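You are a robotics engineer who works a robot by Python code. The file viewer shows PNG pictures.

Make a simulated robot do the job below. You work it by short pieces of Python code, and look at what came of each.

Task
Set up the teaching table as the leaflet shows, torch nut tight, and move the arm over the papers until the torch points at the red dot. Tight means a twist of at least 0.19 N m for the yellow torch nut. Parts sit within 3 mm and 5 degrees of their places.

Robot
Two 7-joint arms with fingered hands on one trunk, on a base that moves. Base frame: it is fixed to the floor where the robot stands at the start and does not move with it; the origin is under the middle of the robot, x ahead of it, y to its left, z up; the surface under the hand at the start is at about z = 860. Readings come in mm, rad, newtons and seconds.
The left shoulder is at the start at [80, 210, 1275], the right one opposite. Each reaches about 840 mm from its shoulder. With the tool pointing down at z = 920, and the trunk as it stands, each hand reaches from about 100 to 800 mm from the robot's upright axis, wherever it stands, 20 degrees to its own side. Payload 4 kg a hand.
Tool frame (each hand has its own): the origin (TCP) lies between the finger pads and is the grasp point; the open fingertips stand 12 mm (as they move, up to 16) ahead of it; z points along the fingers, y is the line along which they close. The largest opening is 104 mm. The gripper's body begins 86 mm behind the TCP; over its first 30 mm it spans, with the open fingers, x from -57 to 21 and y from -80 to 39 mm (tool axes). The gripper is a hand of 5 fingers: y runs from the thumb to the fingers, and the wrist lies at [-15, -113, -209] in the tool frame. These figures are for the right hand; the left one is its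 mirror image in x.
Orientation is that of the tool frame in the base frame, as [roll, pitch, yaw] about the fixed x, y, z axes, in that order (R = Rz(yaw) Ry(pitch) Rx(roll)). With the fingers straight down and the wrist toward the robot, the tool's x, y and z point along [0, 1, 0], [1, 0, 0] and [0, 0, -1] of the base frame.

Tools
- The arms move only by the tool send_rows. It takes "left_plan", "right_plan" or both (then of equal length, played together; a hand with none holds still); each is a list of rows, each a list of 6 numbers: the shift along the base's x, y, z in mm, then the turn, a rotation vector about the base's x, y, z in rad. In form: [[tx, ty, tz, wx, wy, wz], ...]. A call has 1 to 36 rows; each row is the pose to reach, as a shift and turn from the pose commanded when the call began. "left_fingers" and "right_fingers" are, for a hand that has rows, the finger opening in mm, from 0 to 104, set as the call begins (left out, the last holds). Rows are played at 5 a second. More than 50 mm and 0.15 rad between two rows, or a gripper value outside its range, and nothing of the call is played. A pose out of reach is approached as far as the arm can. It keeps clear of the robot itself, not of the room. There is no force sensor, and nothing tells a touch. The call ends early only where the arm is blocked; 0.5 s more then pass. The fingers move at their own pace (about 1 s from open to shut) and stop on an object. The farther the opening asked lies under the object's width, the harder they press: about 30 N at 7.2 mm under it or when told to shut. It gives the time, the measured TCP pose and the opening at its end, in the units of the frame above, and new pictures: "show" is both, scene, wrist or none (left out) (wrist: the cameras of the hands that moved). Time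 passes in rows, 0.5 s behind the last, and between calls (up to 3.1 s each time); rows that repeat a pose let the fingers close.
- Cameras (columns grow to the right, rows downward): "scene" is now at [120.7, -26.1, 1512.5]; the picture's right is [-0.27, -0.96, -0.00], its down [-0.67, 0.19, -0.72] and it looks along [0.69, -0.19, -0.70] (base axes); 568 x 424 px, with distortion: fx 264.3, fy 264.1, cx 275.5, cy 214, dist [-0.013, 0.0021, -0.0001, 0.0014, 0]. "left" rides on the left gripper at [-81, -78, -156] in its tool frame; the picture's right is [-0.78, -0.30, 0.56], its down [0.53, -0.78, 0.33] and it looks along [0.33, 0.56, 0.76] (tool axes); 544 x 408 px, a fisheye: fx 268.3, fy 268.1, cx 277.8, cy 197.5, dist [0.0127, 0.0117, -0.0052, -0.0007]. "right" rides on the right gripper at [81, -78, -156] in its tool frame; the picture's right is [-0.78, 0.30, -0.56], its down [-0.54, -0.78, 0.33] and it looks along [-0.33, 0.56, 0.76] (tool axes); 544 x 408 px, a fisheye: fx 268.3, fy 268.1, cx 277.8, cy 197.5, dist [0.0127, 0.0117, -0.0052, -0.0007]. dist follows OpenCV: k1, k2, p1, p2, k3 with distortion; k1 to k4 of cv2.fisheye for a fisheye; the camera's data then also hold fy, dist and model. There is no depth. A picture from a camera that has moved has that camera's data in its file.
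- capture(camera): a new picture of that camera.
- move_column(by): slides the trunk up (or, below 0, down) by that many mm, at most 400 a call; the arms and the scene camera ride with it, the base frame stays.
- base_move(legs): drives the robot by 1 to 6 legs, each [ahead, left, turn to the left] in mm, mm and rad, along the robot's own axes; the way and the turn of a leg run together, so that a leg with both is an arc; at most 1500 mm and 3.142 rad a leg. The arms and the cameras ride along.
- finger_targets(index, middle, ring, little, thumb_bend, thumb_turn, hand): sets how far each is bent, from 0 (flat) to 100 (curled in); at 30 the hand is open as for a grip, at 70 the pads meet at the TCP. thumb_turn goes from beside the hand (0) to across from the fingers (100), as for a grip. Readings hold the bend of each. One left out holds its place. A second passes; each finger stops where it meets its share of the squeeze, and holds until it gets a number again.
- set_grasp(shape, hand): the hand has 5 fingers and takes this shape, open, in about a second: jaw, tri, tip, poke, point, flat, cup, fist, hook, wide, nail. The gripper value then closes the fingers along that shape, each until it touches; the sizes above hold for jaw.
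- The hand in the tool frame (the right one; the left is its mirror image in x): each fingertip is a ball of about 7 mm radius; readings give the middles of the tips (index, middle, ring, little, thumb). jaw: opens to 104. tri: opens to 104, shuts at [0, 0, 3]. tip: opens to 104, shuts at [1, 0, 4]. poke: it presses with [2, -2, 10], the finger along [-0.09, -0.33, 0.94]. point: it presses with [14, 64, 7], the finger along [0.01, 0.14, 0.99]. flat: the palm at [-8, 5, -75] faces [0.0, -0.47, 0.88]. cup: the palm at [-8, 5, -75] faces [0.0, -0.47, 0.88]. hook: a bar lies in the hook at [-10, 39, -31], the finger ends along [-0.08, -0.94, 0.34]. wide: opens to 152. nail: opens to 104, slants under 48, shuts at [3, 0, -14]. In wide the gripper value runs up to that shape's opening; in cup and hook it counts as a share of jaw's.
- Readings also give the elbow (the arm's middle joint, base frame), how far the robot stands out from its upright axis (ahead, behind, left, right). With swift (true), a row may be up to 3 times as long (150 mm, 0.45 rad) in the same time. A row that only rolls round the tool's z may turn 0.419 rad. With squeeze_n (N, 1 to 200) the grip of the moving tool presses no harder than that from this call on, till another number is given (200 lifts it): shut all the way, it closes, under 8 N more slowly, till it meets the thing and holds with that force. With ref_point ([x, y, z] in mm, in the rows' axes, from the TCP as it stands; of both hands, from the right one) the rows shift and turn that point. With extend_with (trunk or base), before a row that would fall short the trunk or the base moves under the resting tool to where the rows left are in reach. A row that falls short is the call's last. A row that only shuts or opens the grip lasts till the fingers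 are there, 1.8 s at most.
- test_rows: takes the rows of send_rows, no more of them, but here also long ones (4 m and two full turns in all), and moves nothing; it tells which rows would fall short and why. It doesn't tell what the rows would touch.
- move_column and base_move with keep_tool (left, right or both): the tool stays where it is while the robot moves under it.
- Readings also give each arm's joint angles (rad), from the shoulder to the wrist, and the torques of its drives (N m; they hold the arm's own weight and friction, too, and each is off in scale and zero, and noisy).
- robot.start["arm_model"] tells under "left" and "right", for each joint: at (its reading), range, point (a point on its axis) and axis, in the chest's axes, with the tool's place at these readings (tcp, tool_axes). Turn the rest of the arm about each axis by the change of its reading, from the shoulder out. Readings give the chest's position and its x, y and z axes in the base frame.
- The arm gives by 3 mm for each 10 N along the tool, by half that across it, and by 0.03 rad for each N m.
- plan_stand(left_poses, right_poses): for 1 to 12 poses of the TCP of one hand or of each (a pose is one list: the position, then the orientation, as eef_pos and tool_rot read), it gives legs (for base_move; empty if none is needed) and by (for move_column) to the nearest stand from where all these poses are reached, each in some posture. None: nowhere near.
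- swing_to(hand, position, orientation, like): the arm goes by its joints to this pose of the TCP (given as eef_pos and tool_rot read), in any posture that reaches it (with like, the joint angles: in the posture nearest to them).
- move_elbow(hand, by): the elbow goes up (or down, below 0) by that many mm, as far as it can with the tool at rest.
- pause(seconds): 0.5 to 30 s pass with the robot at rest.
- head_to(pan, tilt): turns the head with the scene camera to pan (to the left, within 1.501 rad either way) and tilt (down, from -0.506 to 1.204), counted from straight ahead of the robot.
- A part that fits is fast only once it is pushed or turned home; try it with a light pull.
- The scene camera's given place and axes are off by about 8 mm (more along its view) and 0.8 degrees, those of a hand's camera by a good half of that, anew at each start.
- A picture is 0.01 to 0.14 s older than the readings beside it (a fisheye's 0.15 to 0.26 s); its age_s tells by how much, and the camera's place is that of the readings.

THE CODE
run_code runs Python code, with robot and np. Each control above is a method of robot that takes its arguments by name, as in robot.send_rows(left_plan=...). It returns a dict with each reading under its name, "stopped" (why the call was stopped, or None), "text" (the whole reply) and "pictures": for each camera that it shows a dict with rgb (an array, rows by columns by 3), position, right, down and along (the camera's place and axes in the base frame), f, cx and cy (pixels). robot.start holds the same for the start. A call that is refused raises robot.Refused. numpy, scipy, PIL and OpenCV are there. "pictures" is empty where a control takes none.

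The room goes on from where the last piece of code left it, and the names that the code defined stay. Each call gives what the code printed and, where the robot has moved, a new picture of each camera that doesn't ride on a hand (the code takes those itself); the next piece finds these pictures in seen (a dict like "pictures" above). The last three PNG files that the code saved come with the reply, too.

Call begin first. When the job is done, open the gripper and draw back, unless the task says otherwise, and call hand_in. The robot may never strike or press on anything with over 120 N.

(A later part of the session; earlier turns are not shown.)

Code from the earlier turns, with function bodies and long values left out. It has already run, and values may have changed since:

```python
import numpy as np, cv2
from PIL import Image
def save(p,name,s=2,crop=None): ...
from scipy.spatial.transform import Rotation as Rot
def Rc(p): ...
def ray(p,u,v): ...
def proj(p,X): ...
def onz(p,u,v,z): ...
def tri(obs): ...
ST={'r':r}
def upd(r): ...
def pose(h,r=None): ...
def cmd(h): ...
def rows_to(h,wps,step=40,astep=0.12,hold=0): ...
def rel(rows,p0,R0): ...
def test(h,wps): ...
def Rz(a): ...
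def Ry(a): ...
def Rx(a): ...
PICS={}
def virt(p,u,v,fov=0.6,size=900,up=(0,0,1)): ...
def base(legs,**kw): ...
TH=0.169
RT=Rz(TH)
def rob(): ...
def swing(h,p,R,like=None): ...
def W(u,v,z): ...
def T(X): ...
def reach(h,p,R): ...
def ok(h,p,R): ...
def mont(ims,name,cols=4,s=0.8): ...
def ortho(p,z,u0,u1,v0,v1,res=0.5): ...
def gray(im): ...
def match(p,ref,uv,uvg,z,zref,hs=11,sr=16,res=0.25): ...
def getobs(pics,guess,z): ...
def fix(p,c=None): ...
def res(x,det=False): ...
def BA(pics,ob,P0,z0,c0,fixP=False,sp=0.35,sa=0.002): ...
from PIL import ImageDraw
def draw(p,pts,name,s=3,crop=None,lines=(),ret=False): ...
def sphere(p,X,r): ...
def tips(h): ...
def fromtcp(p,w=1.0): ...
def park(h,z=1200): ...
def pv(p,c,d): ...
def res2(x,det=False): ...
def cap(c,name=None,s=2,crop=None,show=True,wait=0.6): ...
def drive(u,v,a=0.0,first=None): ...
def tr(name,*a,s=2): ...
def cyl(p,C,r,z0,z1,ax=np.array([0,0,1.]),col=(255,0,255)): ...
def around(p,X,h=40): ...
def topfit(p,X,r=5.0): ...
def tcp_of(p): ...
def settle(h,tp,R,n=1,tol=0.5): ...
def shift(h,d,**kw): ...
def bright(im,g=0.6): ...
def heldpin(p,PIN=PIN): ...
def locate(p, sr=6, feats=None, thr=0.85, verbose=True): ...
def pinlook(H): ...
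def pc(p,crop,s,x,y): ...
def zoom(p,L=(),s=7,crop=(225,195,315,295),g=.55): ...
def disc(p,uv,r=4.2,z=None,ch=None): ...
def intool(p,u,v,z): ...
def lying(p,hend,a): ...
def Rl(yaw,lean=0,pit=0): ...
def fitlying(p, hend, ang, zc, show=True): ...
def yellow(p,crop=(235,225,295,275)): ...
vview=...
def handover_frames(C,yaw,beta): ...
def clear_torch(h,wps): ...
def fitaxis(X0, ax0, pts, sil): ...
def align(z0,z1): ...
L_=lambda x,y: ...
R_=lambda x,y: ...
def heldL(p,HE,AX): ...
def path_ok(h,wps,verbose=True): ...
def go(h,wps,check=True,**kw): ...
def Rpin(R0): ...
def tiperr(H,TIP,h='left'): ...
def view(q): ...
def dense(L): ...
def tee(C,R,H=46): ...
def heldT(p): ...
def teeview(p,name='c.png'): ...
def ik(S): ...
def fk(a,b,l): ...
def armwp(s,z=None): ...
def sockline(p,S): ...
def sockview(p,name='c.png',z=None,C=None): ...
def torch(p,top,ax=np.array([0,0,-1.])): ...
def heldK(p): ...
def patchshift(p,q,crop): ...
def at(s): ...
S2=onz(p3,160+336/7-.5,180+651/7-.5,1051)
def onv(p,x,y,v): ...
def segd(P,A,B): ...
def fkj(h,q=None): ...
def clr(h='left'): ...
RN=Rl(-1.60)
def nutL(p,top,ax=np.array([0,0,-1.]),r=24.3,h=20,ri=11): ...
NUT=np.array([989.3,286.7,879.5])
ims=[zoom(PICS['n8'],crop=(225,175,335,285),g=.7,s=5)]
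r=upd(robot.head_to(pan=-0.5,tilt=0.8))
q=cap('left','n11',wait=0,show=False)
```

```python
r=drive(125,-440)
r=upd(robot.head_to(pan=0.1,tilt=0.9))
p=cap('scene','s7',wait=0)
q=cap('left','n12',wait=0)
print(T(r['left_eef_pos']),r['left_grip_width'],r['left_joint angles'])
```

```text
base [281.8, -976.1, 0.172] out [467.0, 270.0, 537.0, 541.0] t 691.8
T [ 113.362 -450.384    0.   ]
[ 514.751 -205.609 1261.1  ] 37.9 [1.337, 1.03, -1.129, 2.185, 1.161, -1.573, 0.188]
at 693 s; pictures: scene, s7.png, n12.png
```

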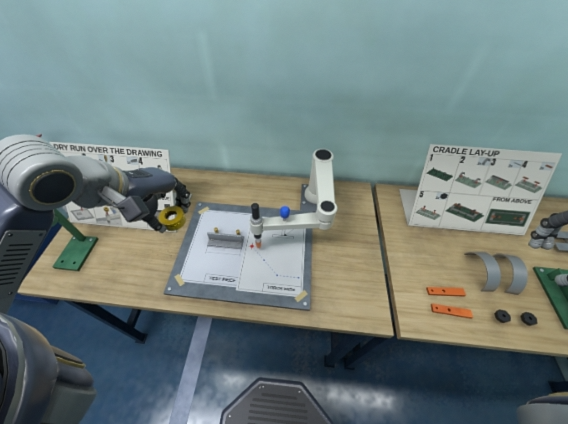

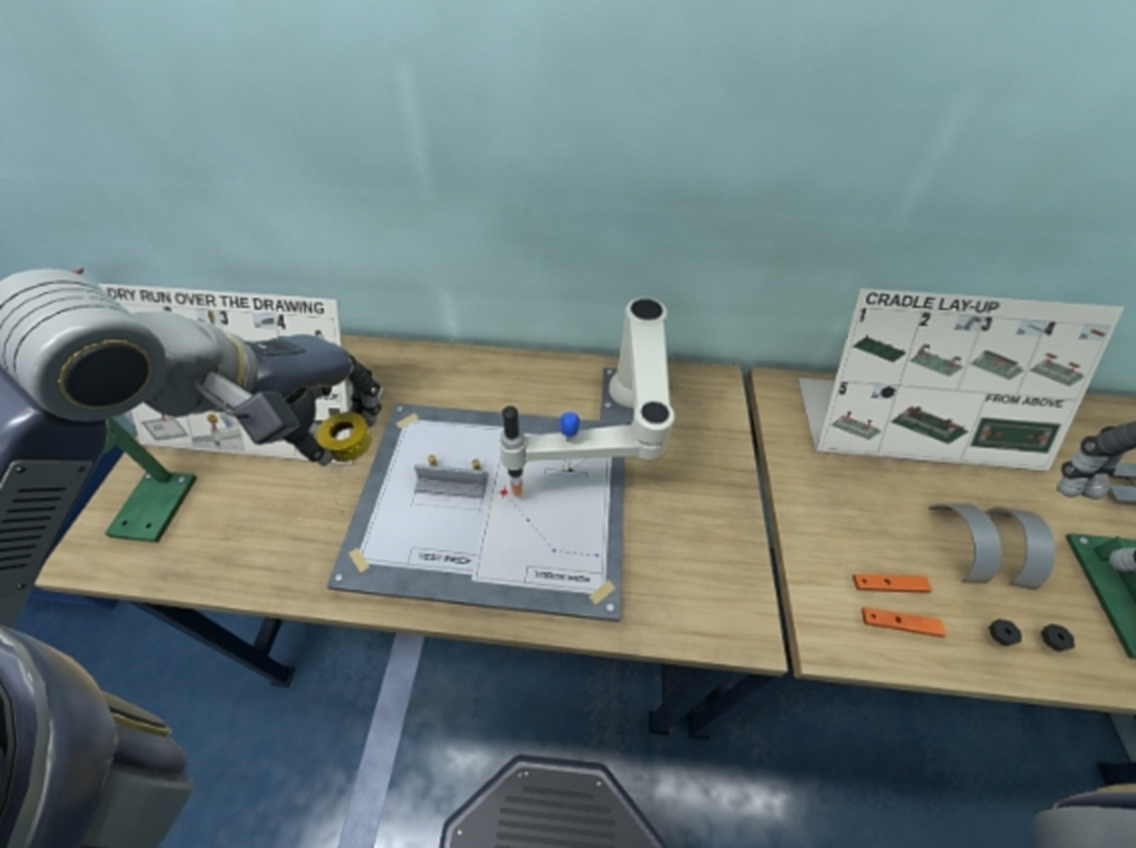

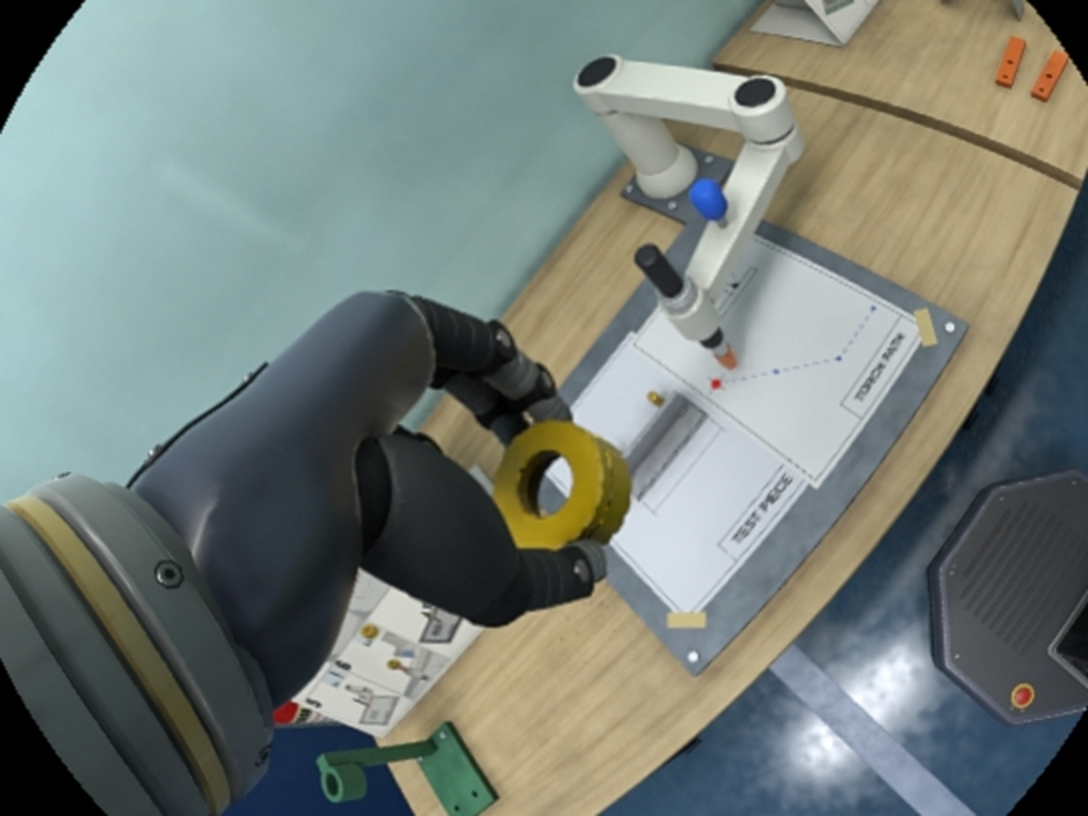

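```python
S=T(S2);print(S)
print(path_ok('left',[(W(S[0],S[1],1180),Rl(-1.2)),(W(S[0],S[1],1180),Rl(0)),(W(S[0],S[1],1180),Rl(1.0)),(W(S[0],S[1],1055),Rl(1.0)),(W(S[0],S[1],1055),Rl(-1.0))]))
def tv(psi,x,y): return np.array([-np.sin(psi)*x+np.cos(psi)*y,np.cos(psi)*x+np.sin(psi)*y,0])
go('left',(W(*(np.r_[S[:2],1165]+tv(-.8,25,12))),Rl(-.8)));print(ST['r']['left_joint angles'])
p=cap('left','r0')
go('left',[(W(*(np.r_[S[:2],1165]+tv(0,25,12))),Rl(0)),(W(*(np.r_[S[:2],1165]+tv(.8,25,12))),Rl(.8))]);print(ST['r']['left_joint angles'])
p=cap('left','r1')
```

```text
[ 680.209 -339.525 1051.   ]
20 every row is in reach
True
left at [ 706.426 -329.006 1167.2  ] err [-0.077  1.71   2.2  ] [0.004 0.001 0.002] grip 38.0 elb [ 392.  -78. 1305.] t 695.2
[0.618, 1.091, -1.19, 1.321, 1.166, -1.154, -0.279]
left at [ 671.554 -312.81  1164.8  ] err [ 0.918  0.69  -0.2  ] [ 0.003 -0.001  0.002] grip 38.2 elb [ 420. -148. 1280.] t 699.5
[0.323, 0.995, -1.162, 1.478, 0.251, -1.892, 1.522]
at 700 s; pictures: scene, r0.png, r1.png
```

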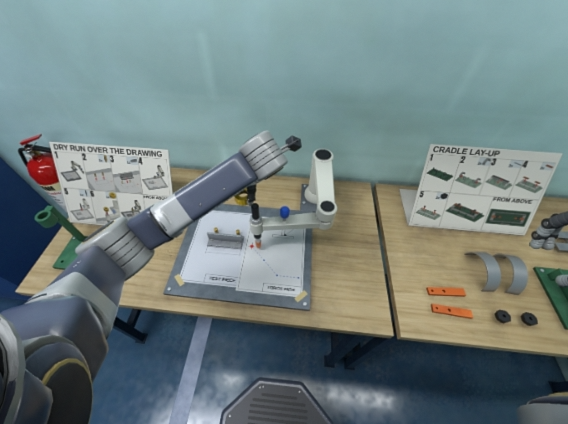

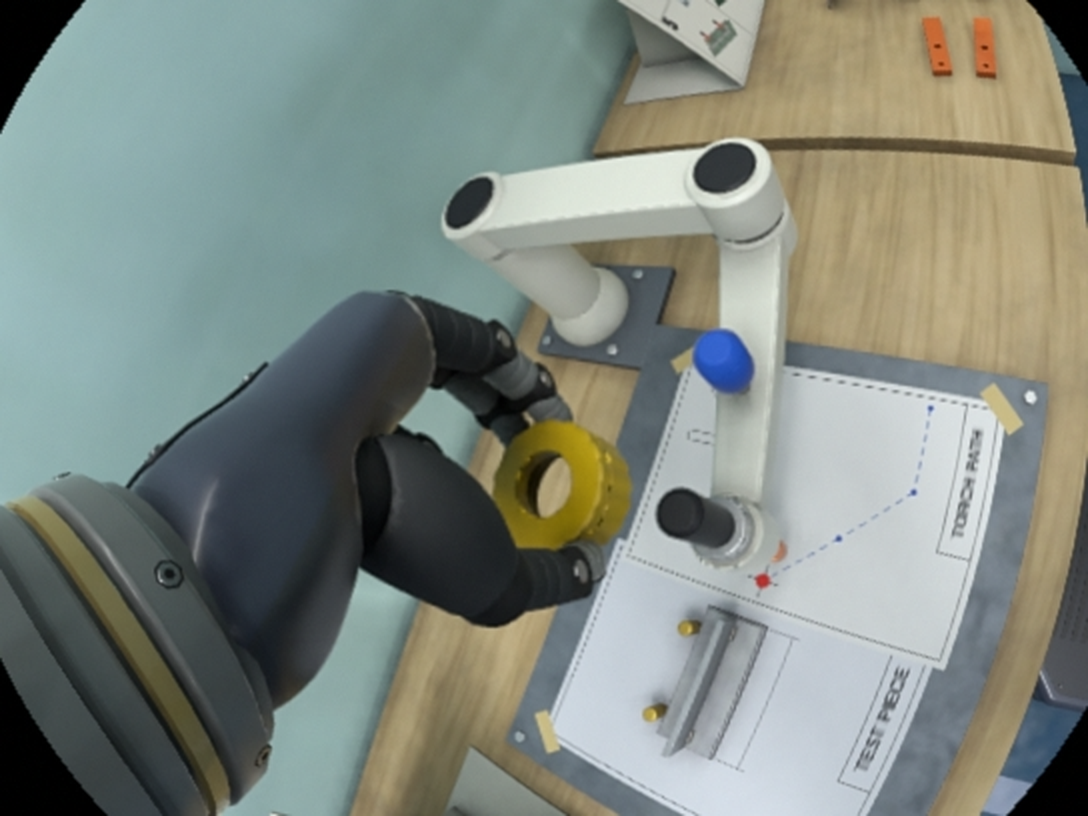

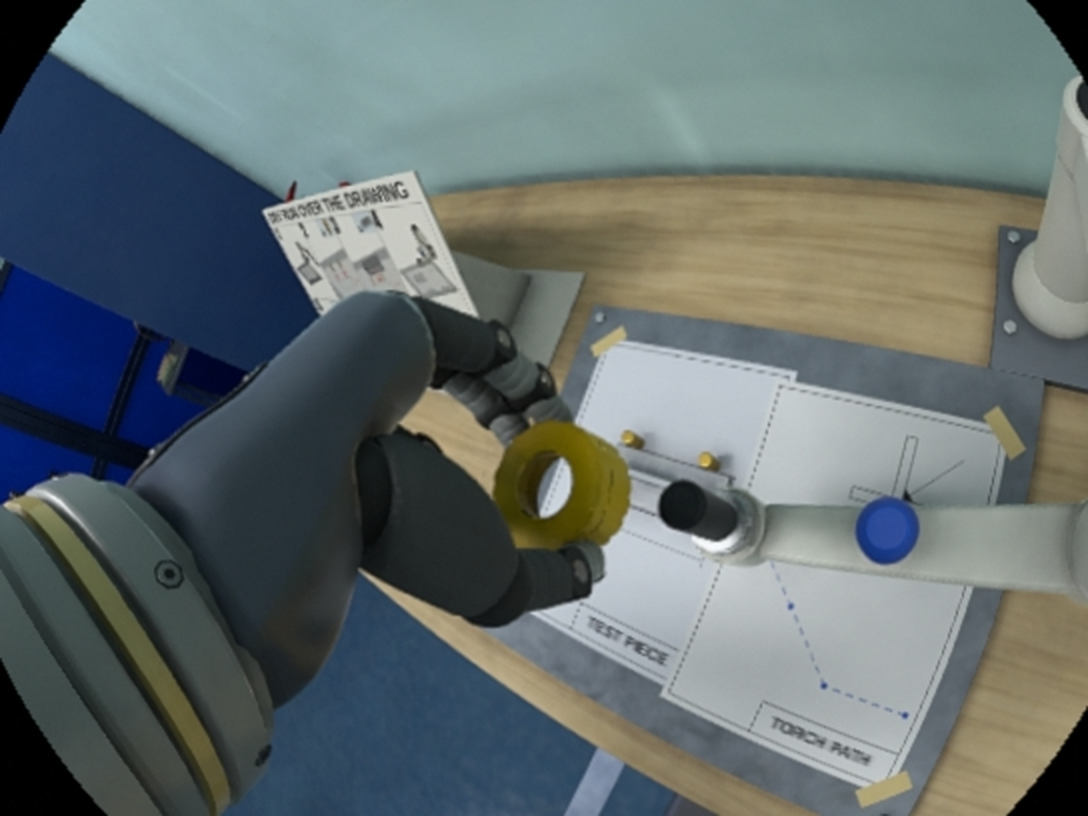

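```python
p0=PICS['r0'];p1=PICS['r1']
try:
    l0=locate(p0);l1=locate(p1)
except Exception as e: print(e)
A=tr('rod',(p0,679,511),(p1,681,504))
A2=tr('rod loc',(l0,679,511),(l1,681,504))
ims=[]
for p in (p0,p1):
    X=W(*A);ims.append(bright(vview(p,X-[0,0,30],36,600,cyl(p,X,10,0,53,[0,0,-1])+cyl(p,X,16,53,58,[0,0,-1],(0,255,255))),.5))
# nut in hand
def hand_nut(p,c,tilt=(0,0)):
    t,R=tcp_of(p);ax=R@Rot.from_rotvec([tilt[0],tilt[1],0]).apply([0,0,1.]);return t+R@np.array(c),ax
t7,R7=tcp_of(PICS['n7']);print('nut top z in tool at pick',((W(*NUT)-t7)@R7))
for n in('n7','r1'):
    p=PICS[n];c=intool(p,546/2-.25,484/2-.25,-4.0);print(c)
    X,ax=hand_nut(p,c);ims.append(bright(vview(p,X+ax*6,36,600,nutL(p,X,ax)),.6))
mont(ims,'a.png',2,1)
```

```text
locate ['red', 'b1', 'b2'] d [ 0.541 -0.45  -0.036] [-0. -0.  0.] res 0.03
locate ['b1', 'b2'] d [-0.284 -0.535  0.011] [-0.  0.  0.] res 0.04
rod [ 682.529 -338.352 1109.071] 0.5
rod loc [ 682.455 -338.977 1109.853] 0.2
nut top z in tool at pick [ 0.878  0.385 -4.403]
[-0.441  0.526 -4.   ]
[-0.441  0.526 -4.   ]
at 700 s; pictures: a.png
```

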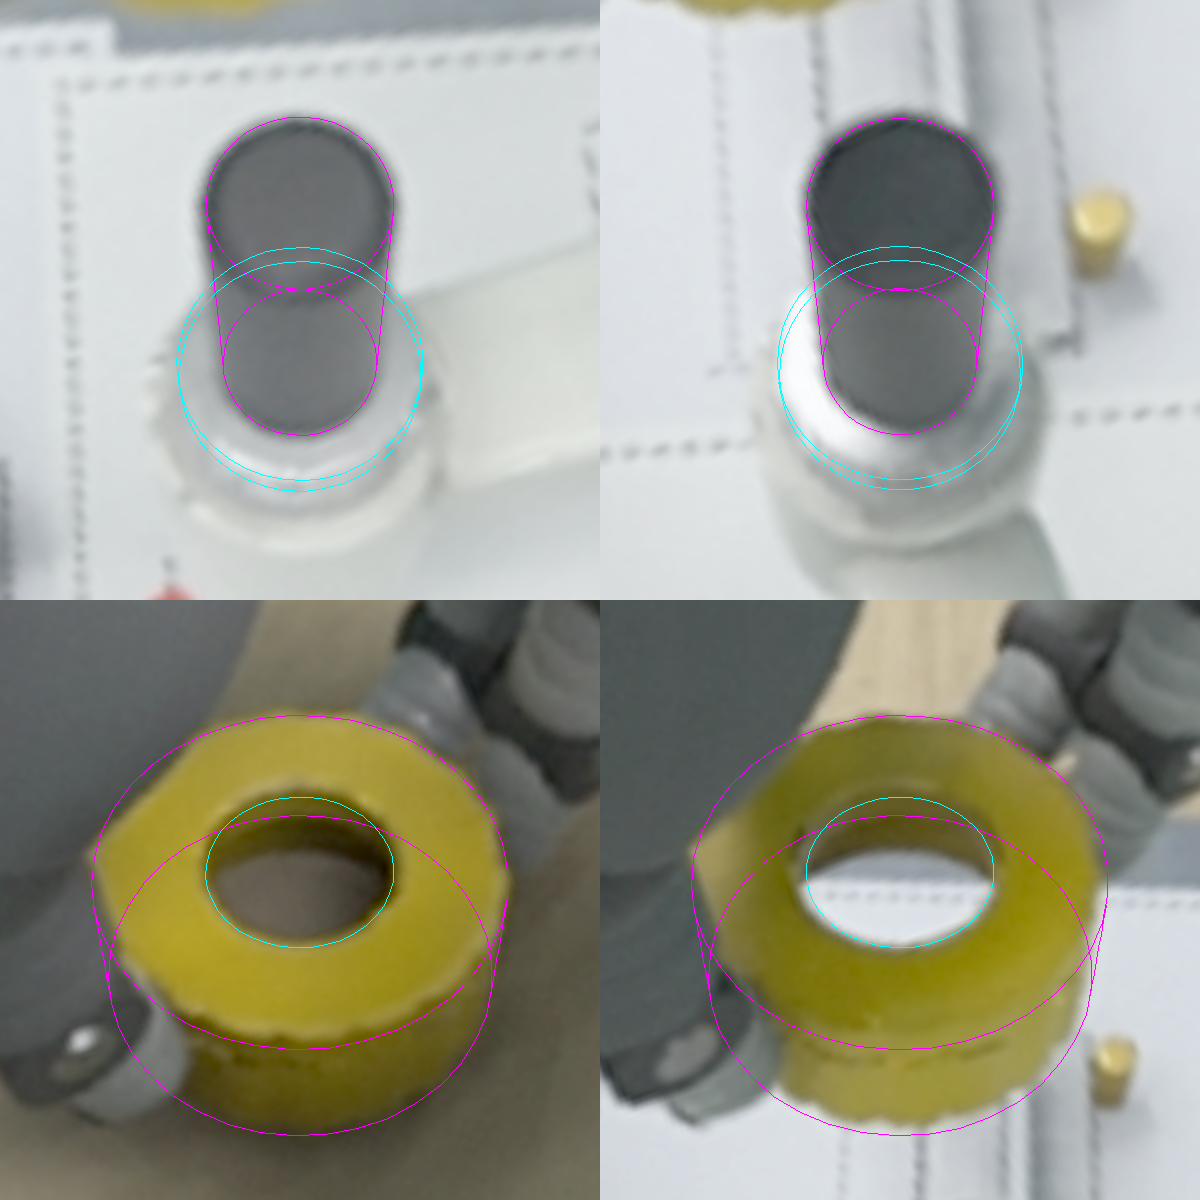

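```python
ROD=np.array([682.5,-338.7,1109.5]);NC=np.array([0.1,0.7,-4.2])
def nutpose(z,psi,C=None):
    C=ROD if C is None else C
    R=Rl(psi);return W(C[0],C[1],z)-R@np.r_[NC[:2],0],R
def nview(p,half=45,size=750,C=None,g=.55):
    C=ROD if C is None else C
    X,ax=hand_nut(p,NC);Xr=W(*C)
    L=nutL(p,X,ax,r=24,h=19,ri=11.5)+cyl(p,Xr,10.2,0,53,[0,0,-1],(0,255,0))+cyl(p,Xr,16,53,58,[0,0,-1],(255,0,0))
    print('nut top',T(X),'off',(T(X)-C)[:2],'ax',ax@RT)
    return bright(vview(p,X+ax*12,half,size,L),g)
go('left',nutpose(1138,0.8),step=15)
p=settle('left',*nutpose(1138,0.8),n=2,tol=0.5)
Image.fromarray(nview(p,50,900)).save('a.png')
```

```text
left at [ 681.32  -338.214 1139.4  ] err [-0.764  1.058  1.4  ] [ 0.003 -0.003  0.   ] grip 38.2 elb [ 425. -163. 1277.] t 701.2
settled err [-0.009 -0.239 -0.481] [-0.002  0.001  0.001] cmd off [ 0.389  0.187 -0.416]
nut top [ 682.506 -338.472 1142.683] off [0.006 0.228] ax [ 0.001  0.002 -1.   ]
at 704 s; pictures: scene, a.png
```

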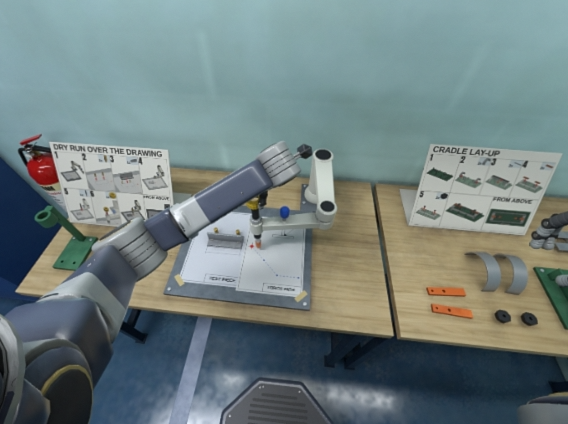

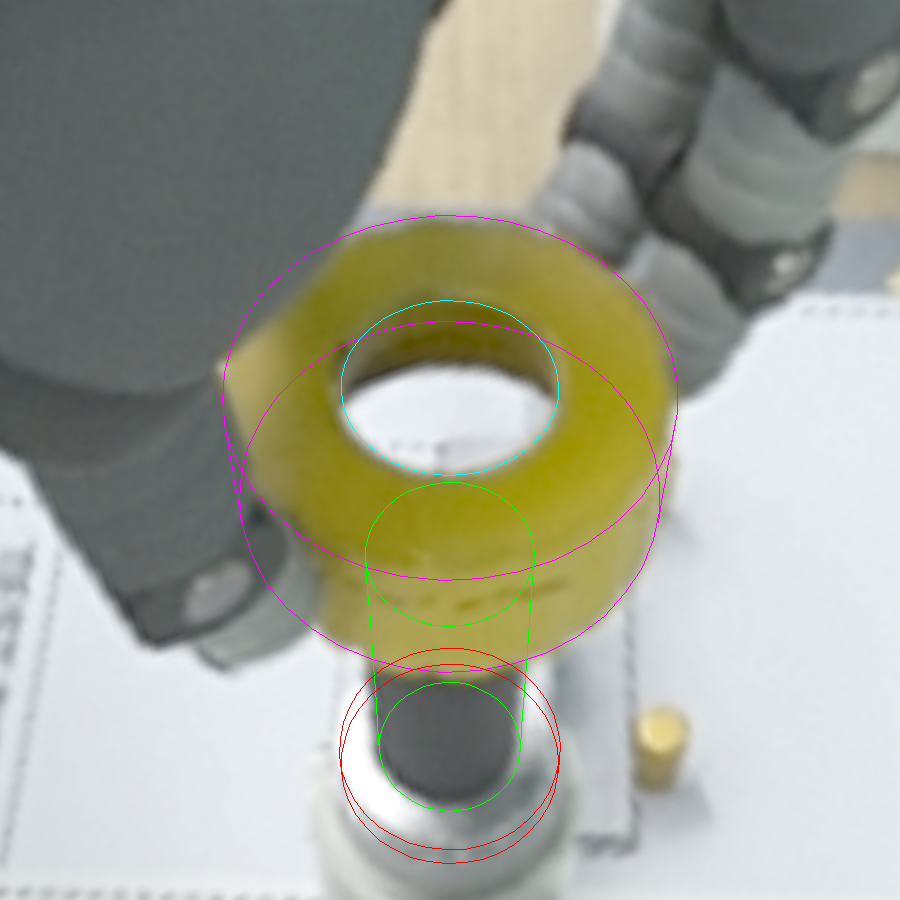

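```python
shift('left',[0,0,-24],step=6)
p=settle('left',*nutpose(1113.5,0.8),n=1,tol=0.7)
Image.fromarray(nview(p,40,900)).save('a.png')
```

```text
left at [ 680.2   -338.835 1113.2  ] err [-2.273  0.251 -0.384] [ 0.005 -0.003 -0.004] grip 38.2 elb [ 421. -167. 1264.] t 704.9
settled err [-0.495 -1.317 -0.602] [-0.002 -0.007  0.001] cmd off [ 1.169 -0.23  -0.043]
nut top [ 683.025 -337.392 1118.3  ] off [0.525 1.308] ax [-0.007  0.002 -1.   ]
at 706 s; pictures: scene, a.png
```

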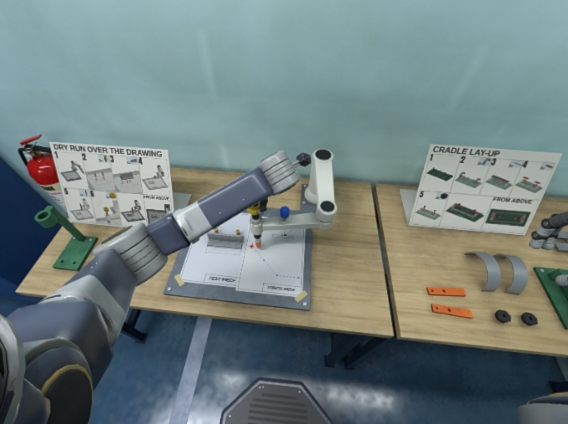

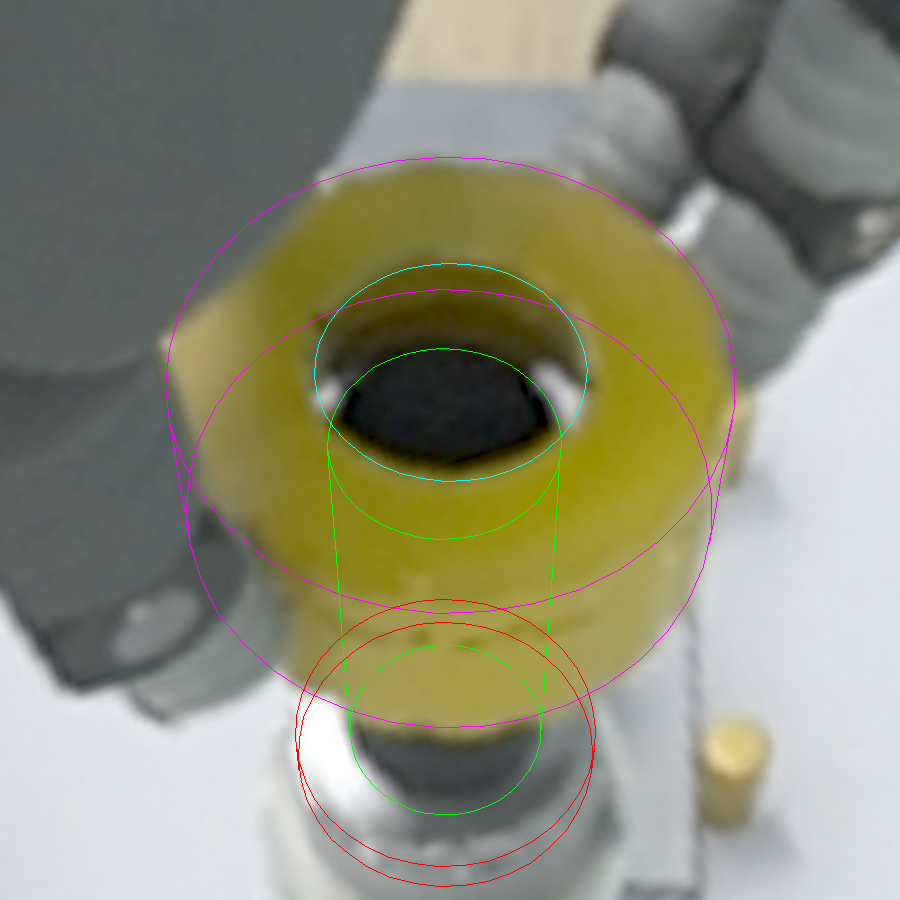

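```python
l=locate(p);nview(l)
shift('left',[-0.4,-0.6,-3],step=3)
p=cap('left',wait=0.5);l=locate(p);a=nview(l,40,700)
shift('left',[0,0,-6],step=2)
p=cap('left',wait=0.5);l=locate(p);b=nview(l,40,700)
mont([a,b],'a.png',2,1)
```

```text
locate ['b1', 'b2', 'weld', 't1'] d [-0.083 -0.769  0.022] [-0.    -0.     0.001] res 0.13
nut top [ 682.941 -338.159 1118.322] off [0.441 0.541] ax [-0.007  0.002 -1.   ]
left at [ 682.712 -339.568 1110.7  ] err [-0.14   0.535  0.243] [ 0.006  0.005 -0.003] grip 38.2 elb [ 420. -171. 1265.] t 707.1
locate ['b1', 'b2', 'weld', 't1'] d [0.072 0.107 0.079] [-0.    -0.     0.001] res 0.11
nut top [ 683.444 -338.768 1114.843] off [ 0.944 -0.068] ax [-0.008  0.002 -1.   ]
left at [ 681.71  -339.498 1104.2  ] err [-1.143  0.604 -0.257] [ 0.007  0.006 -0.003] grip 38.3 elb [ 417. -169. 1265.] t 708.6
locate ['b1', 'b2', 'weld', 't1'] d [ 0.615 -0.113  0.226] [-0.    -0.     0.001] res 0.11
nut top [ 683.13  -338.811 1108.419] off [ 0.63  -0.111] ax [-0.008  0.001 -1.   ]
at 709 s; pictures: scene, a.png
```

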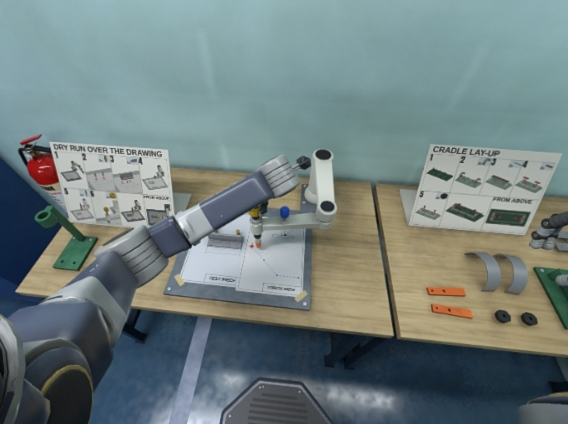

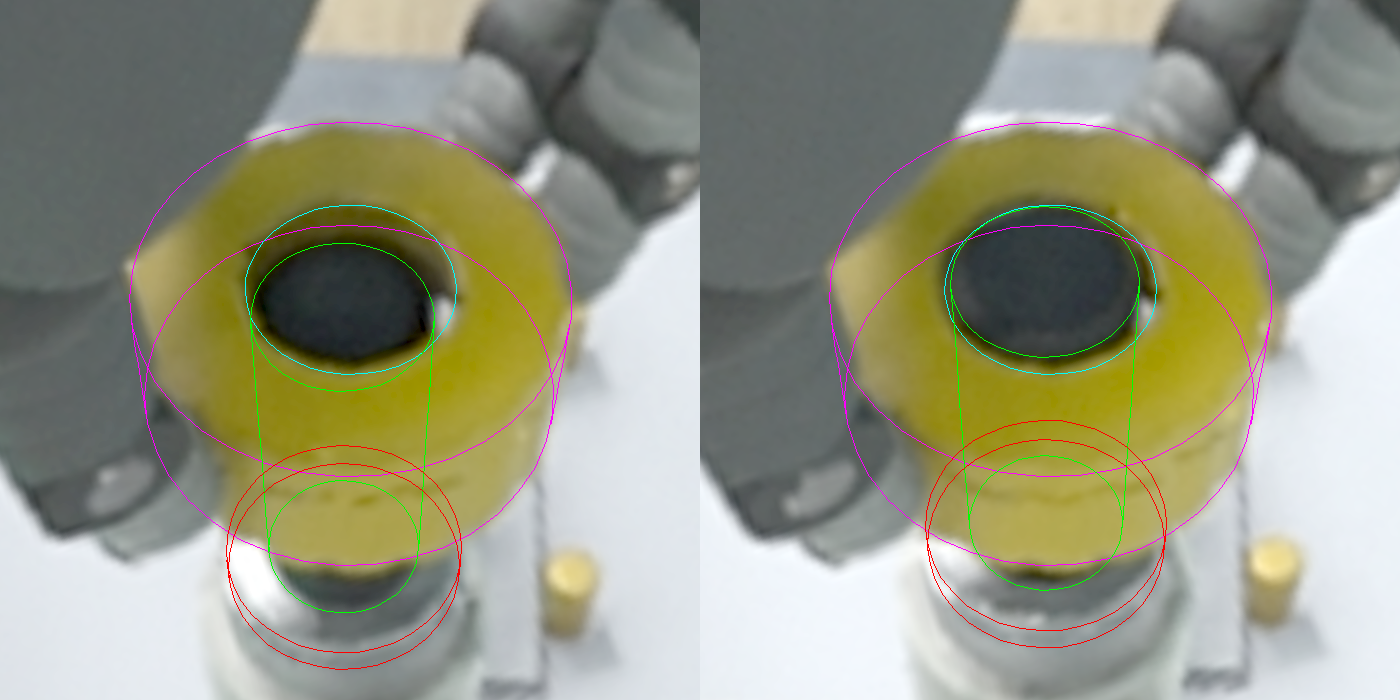

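```python
shift('left',[-0.3,0.3,-16],step=4)
p=cap('left',wait=0.5);l=locate(p);a=nview(l,50,700)
shift('left',[0,0,-15],step=4)
p=cap('left',wait=0.5);l=locate(p);b=nview(l,50,700)
mont([a,b],'a.png',2,1)
print(ST['r']['left_fingertips'])
```

```text
left at [ 682.679 -339.765 1088.5  ] err [0.126 0.038 0.043] [ 0.007  0.004 -0.003] grip 38.2 elb [ 414. -173. 1259.] t 710.5
locate ['b1', 'b2', 'weld'] d [-0.129 -0.165 -0.071] [ 0.  0. -0.] res 0.04
nut top [ 683.1   -338.288 1092.974] off [0.6   0.412] ax [-0.008  0.002 -1.   ]
left at [ 682.806 -340.801 1073.7  ] err [ 0.253 -0.999  0.243] [ 0.007  0.004 -0.   ] grip 38.3 elb [ 409. -173. 1254.] t 712.1
locate ['b1', 'b2'] d [-0.591 -0.003 -0.007] [-0.  0. -0.] res 0.02
nut top [ 682.866 -339.201 1077.695] off [ 0.366 -0.501] ax [-0.007  0.002 -1.   ]
[[-8.8, 26.9, 3.7], [9.2, 26.4, 5.1], [25.3, -3.8, -64.8], [37.1, -4.6, -69.8], [0.6, -27.9, 3.3]]
at 713 s; pictures: scene, a.png
```

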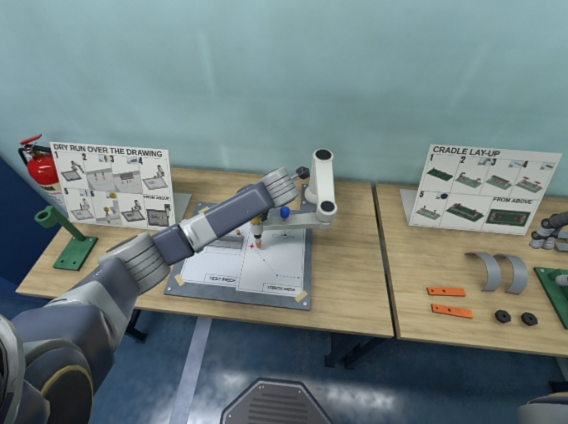

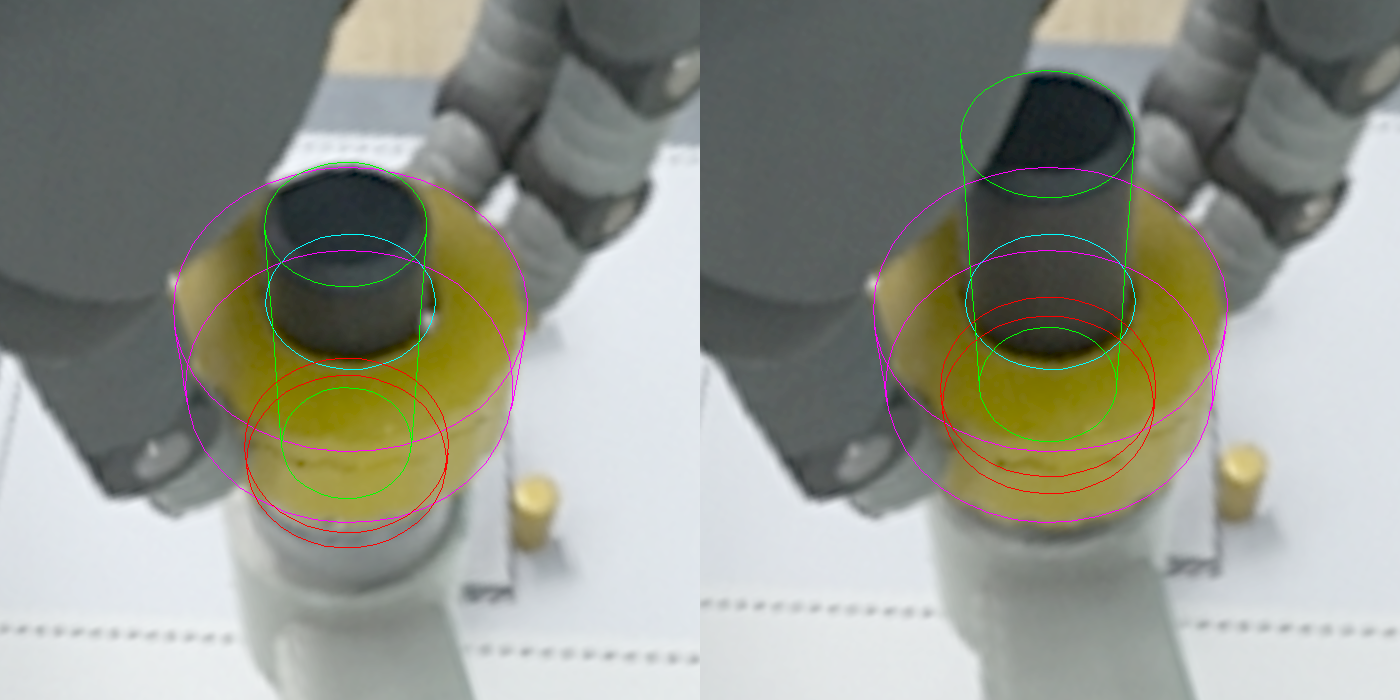

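```python
RV=Rl(0.4,0,-1.0)
wps=[(W(540,-720,1200),Rl(0.3,0,-0.5)),(W(570,-560,1060),RV),(W(605,-460,1030),RV)]
print(path_ok('right',wps))
go('right',wps,fing=0);print(ST['r']['right_joint angles'])
q=cap('right','sv0')
Image.fromarray(bright(vview(q,W(682.5,-338.7,1055),55,900),.7)).save('a.png')
```

```text
7 every row is in reach
True
right at [ 605.168 -458.114 1030.4  ] err [0.168 1.886 0.4  ] [-0.001  0.001 -0.006] grip 0.1 elb [ 181. -450. 1237.] t 716.1
[1.587, -0.737, -0.778, 1.288, 1.475, -1.112, -2.471]
at 717 s; pictures: scene, sv0.png, a.png
```

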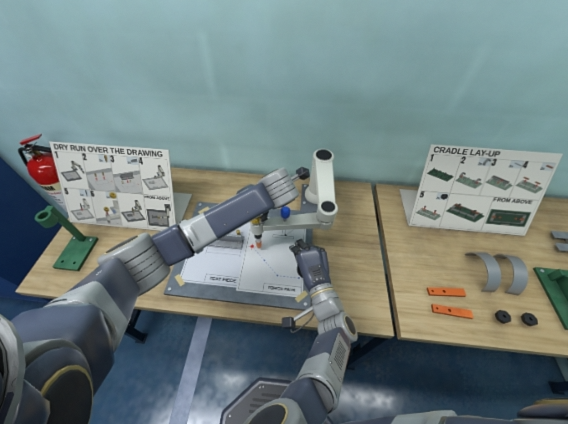

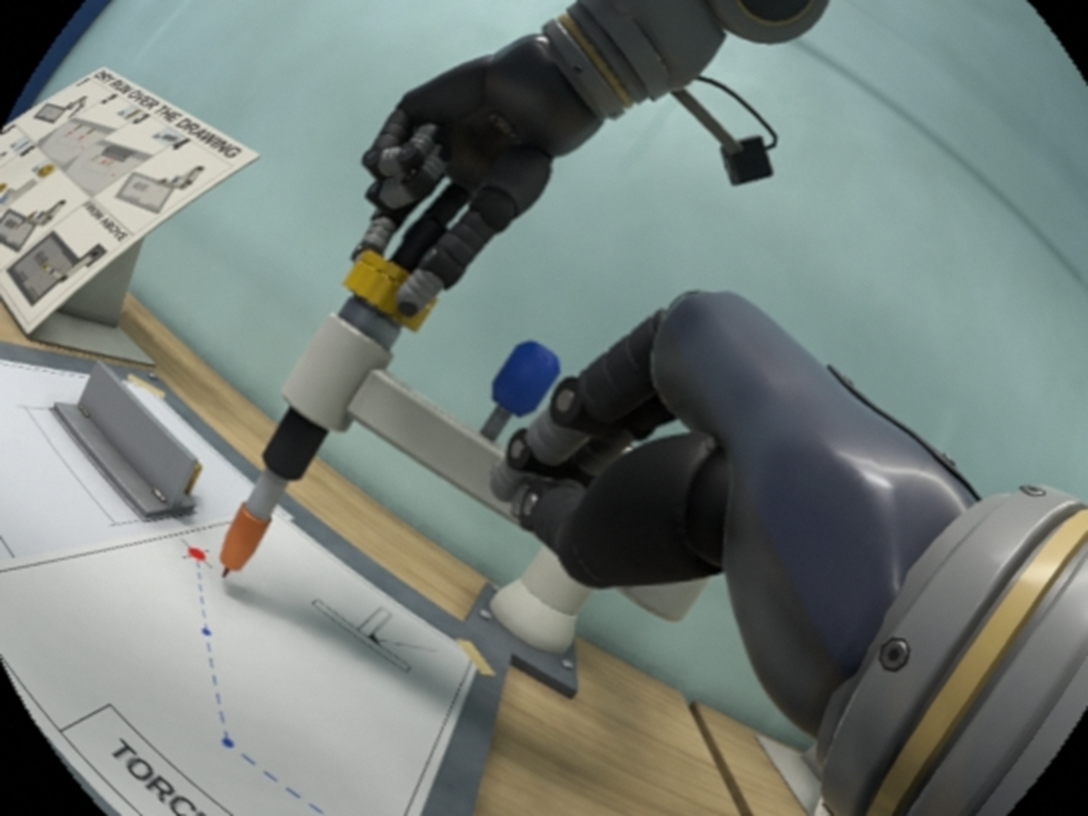

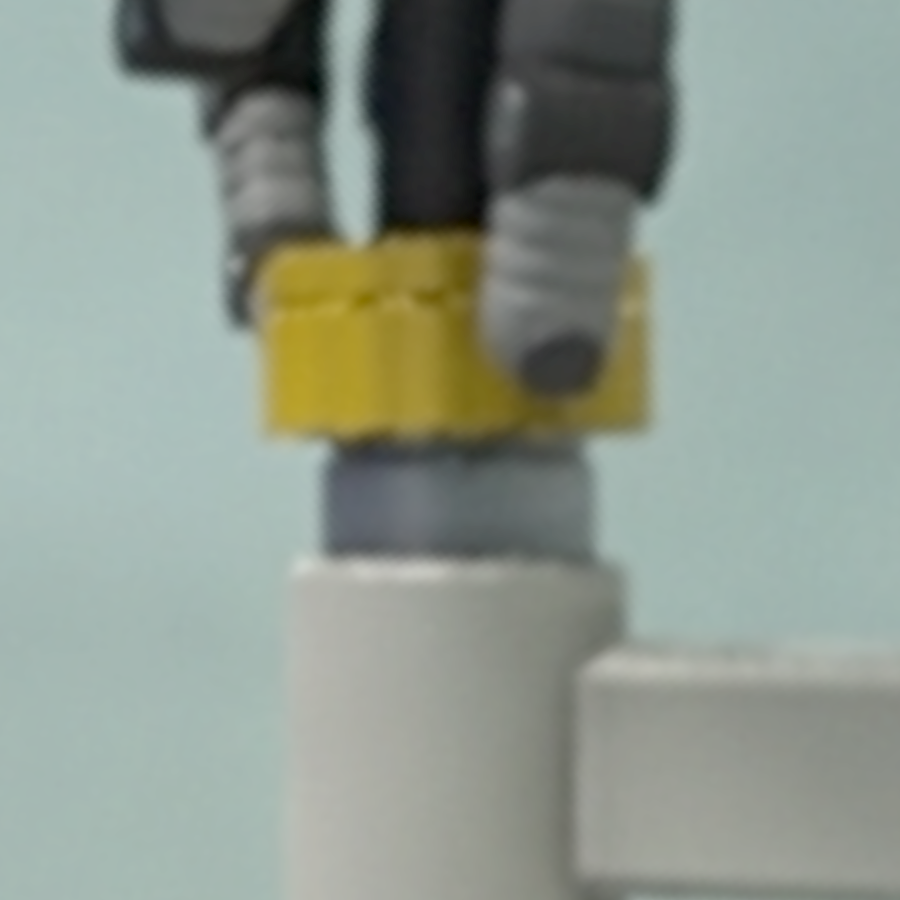

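```python
def side(half=40,size=480,g=.7,wait=0.5):
    q=cap('right',wait=wait)
    im=Image.fromarray(bright(vview(q,W(682.5,-338.7,1055),half,size),g));d=ImageDraw.Draw(im)
    for z in range(-20,30,5):
        y=size/2-z*size/2/half;d.line([0,y,14 if z%10 else 28,y],fill=(255,0,0))
    t=T(pose('left')[0]);d.text((35,5),'z %.1f cmd %.1f g %.1f'%(t[2],cmd('left')[0][2],ST['r']['left_grip_width']),fill=(255,0,0))
    return np.asarray(im)
ims=[side(wait=0)]
for dz in(-3,-2,-2):
    shift('left',[0,0.2,dz],step=2);ims.append(side())
mont(ims,'a.png',4,1)
```

```text
left at [ 682.351 -339.303 1069.8  ] err [-0.201  0.299 -0.657] [ 0.007  0.005 -0.001] grip 38.1 elb [ 411. -174. 1250.] t 718.5
left at [ 683.304 -339.668 1068.4  ] err [ 0.751 -0.266 -0.057] [ 0.004  0.004 -0.   ] grip 38.1 elb [ 405. -177. 1251.] t 719.6
left at [ 682.84  -340.604 1066.1  ] err [ 0.287 -1.401 -0.357] [ 0.006  0.005 -0.002] grip 38.1 elb [ 406. -177. 1250.] t 721.0
at 721 s; pictures: scene, a.png
```

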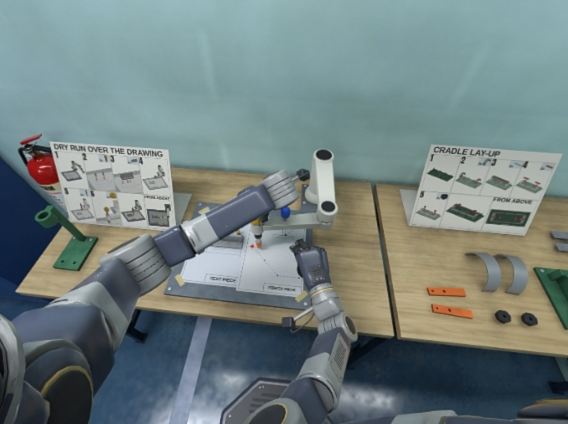

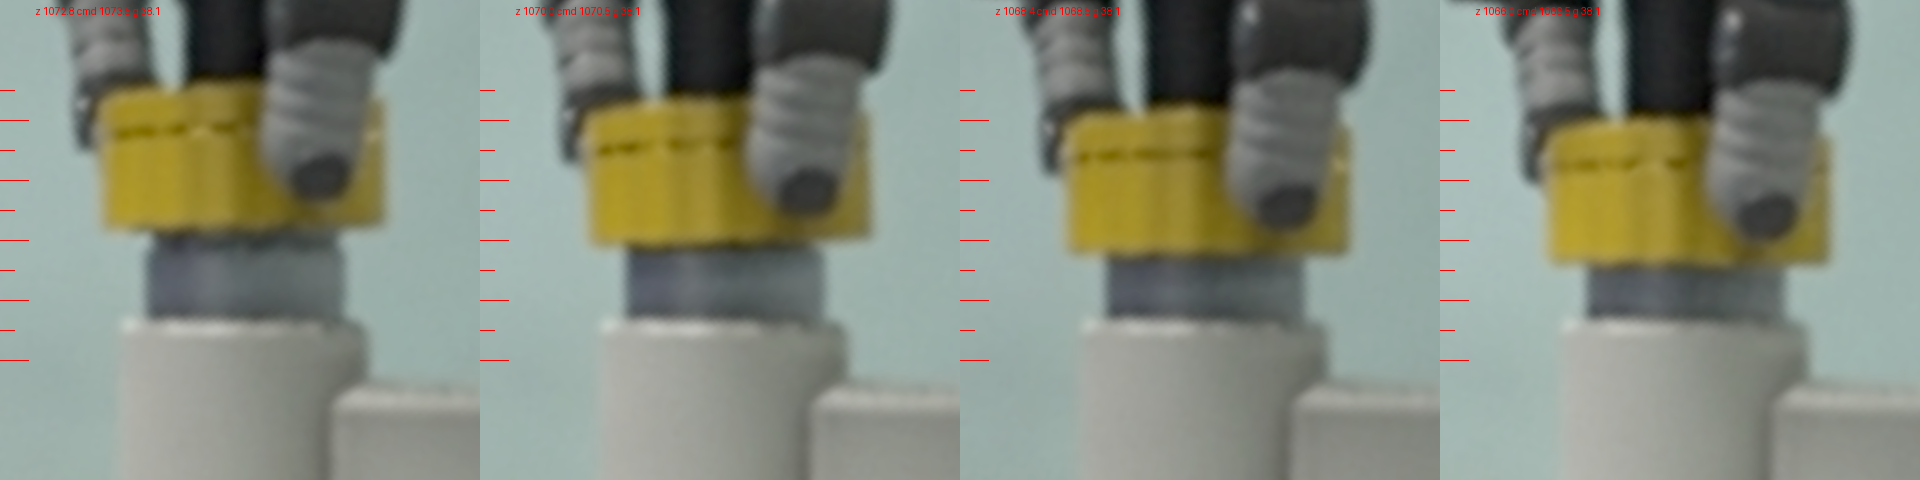

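```python
ims=[ims[-1]]
for dz in(-1.5,-1.5):
    shift('left',[0,0,dz],step=2);ims.append(side())
mont(ims,'a.png',3,1)
```

```text
left at [ 682.892 -339.7   1066.6  ] err [ 0.34  -0.497  1.643] [ 0.005  0.003 -0.004] grip 38.1 elb [ 406. -177. 1250.] t 721.8
left at [ 681.842 -339.318 1064.6  ] err [-0.711 -0.115  1.143] [ 0.005  0.003 -0.004] grip 38.0 elb [ 406. -175. 1251.] t 722.7
at 723 s; pictures: scene, a.png
```

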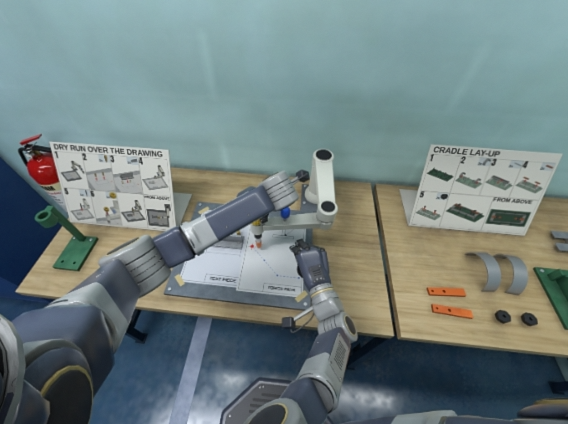

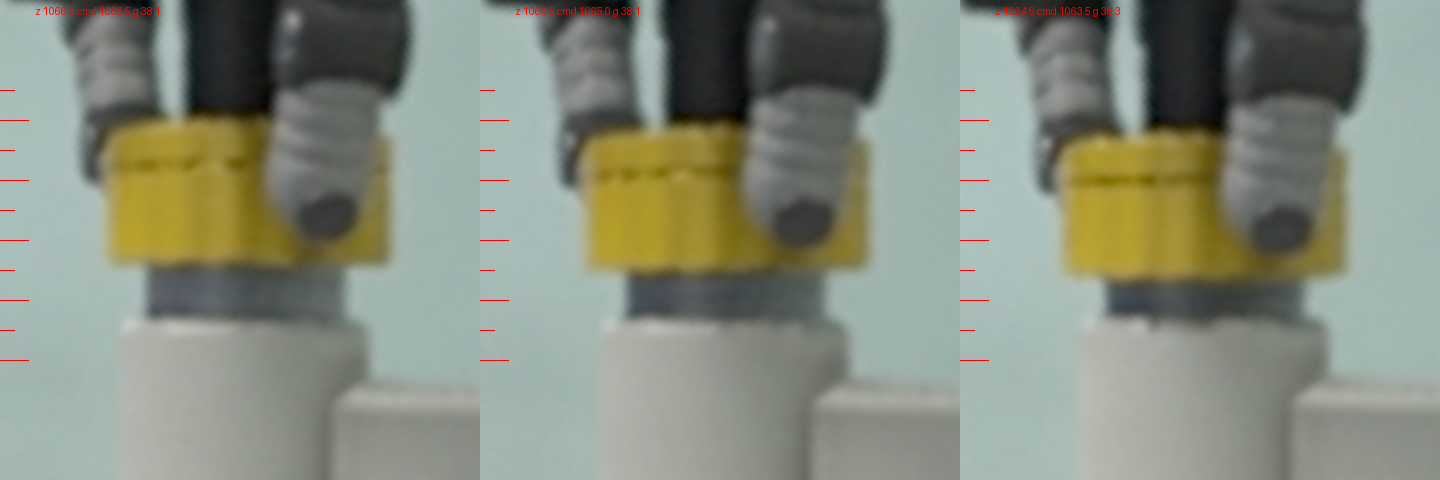

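```python
ims=[ims[-1]]
for dz in(-1.5,-1.5):
    shift('left',[0,0,dz],step=2);ims.append(side())
mont(ims,'a.png',3,1)
```

```text
left at [ 681.743 -339.301 1064.4  ] err [-0.809 -0.099  2.443] [ 0.005  0.003 -0.004] grip 38.4 elb [ 409. -176. 1248.] t 723.6
left at [ 682.005 -339.548 1064.1  ] err [-0.547 -0.346  3.643] [ 0.008  0.002 -0.002] grip 38.4 elb [ 409. -176. 1248.] t 724.4
at 725 s; pictures: scene, a.png
```

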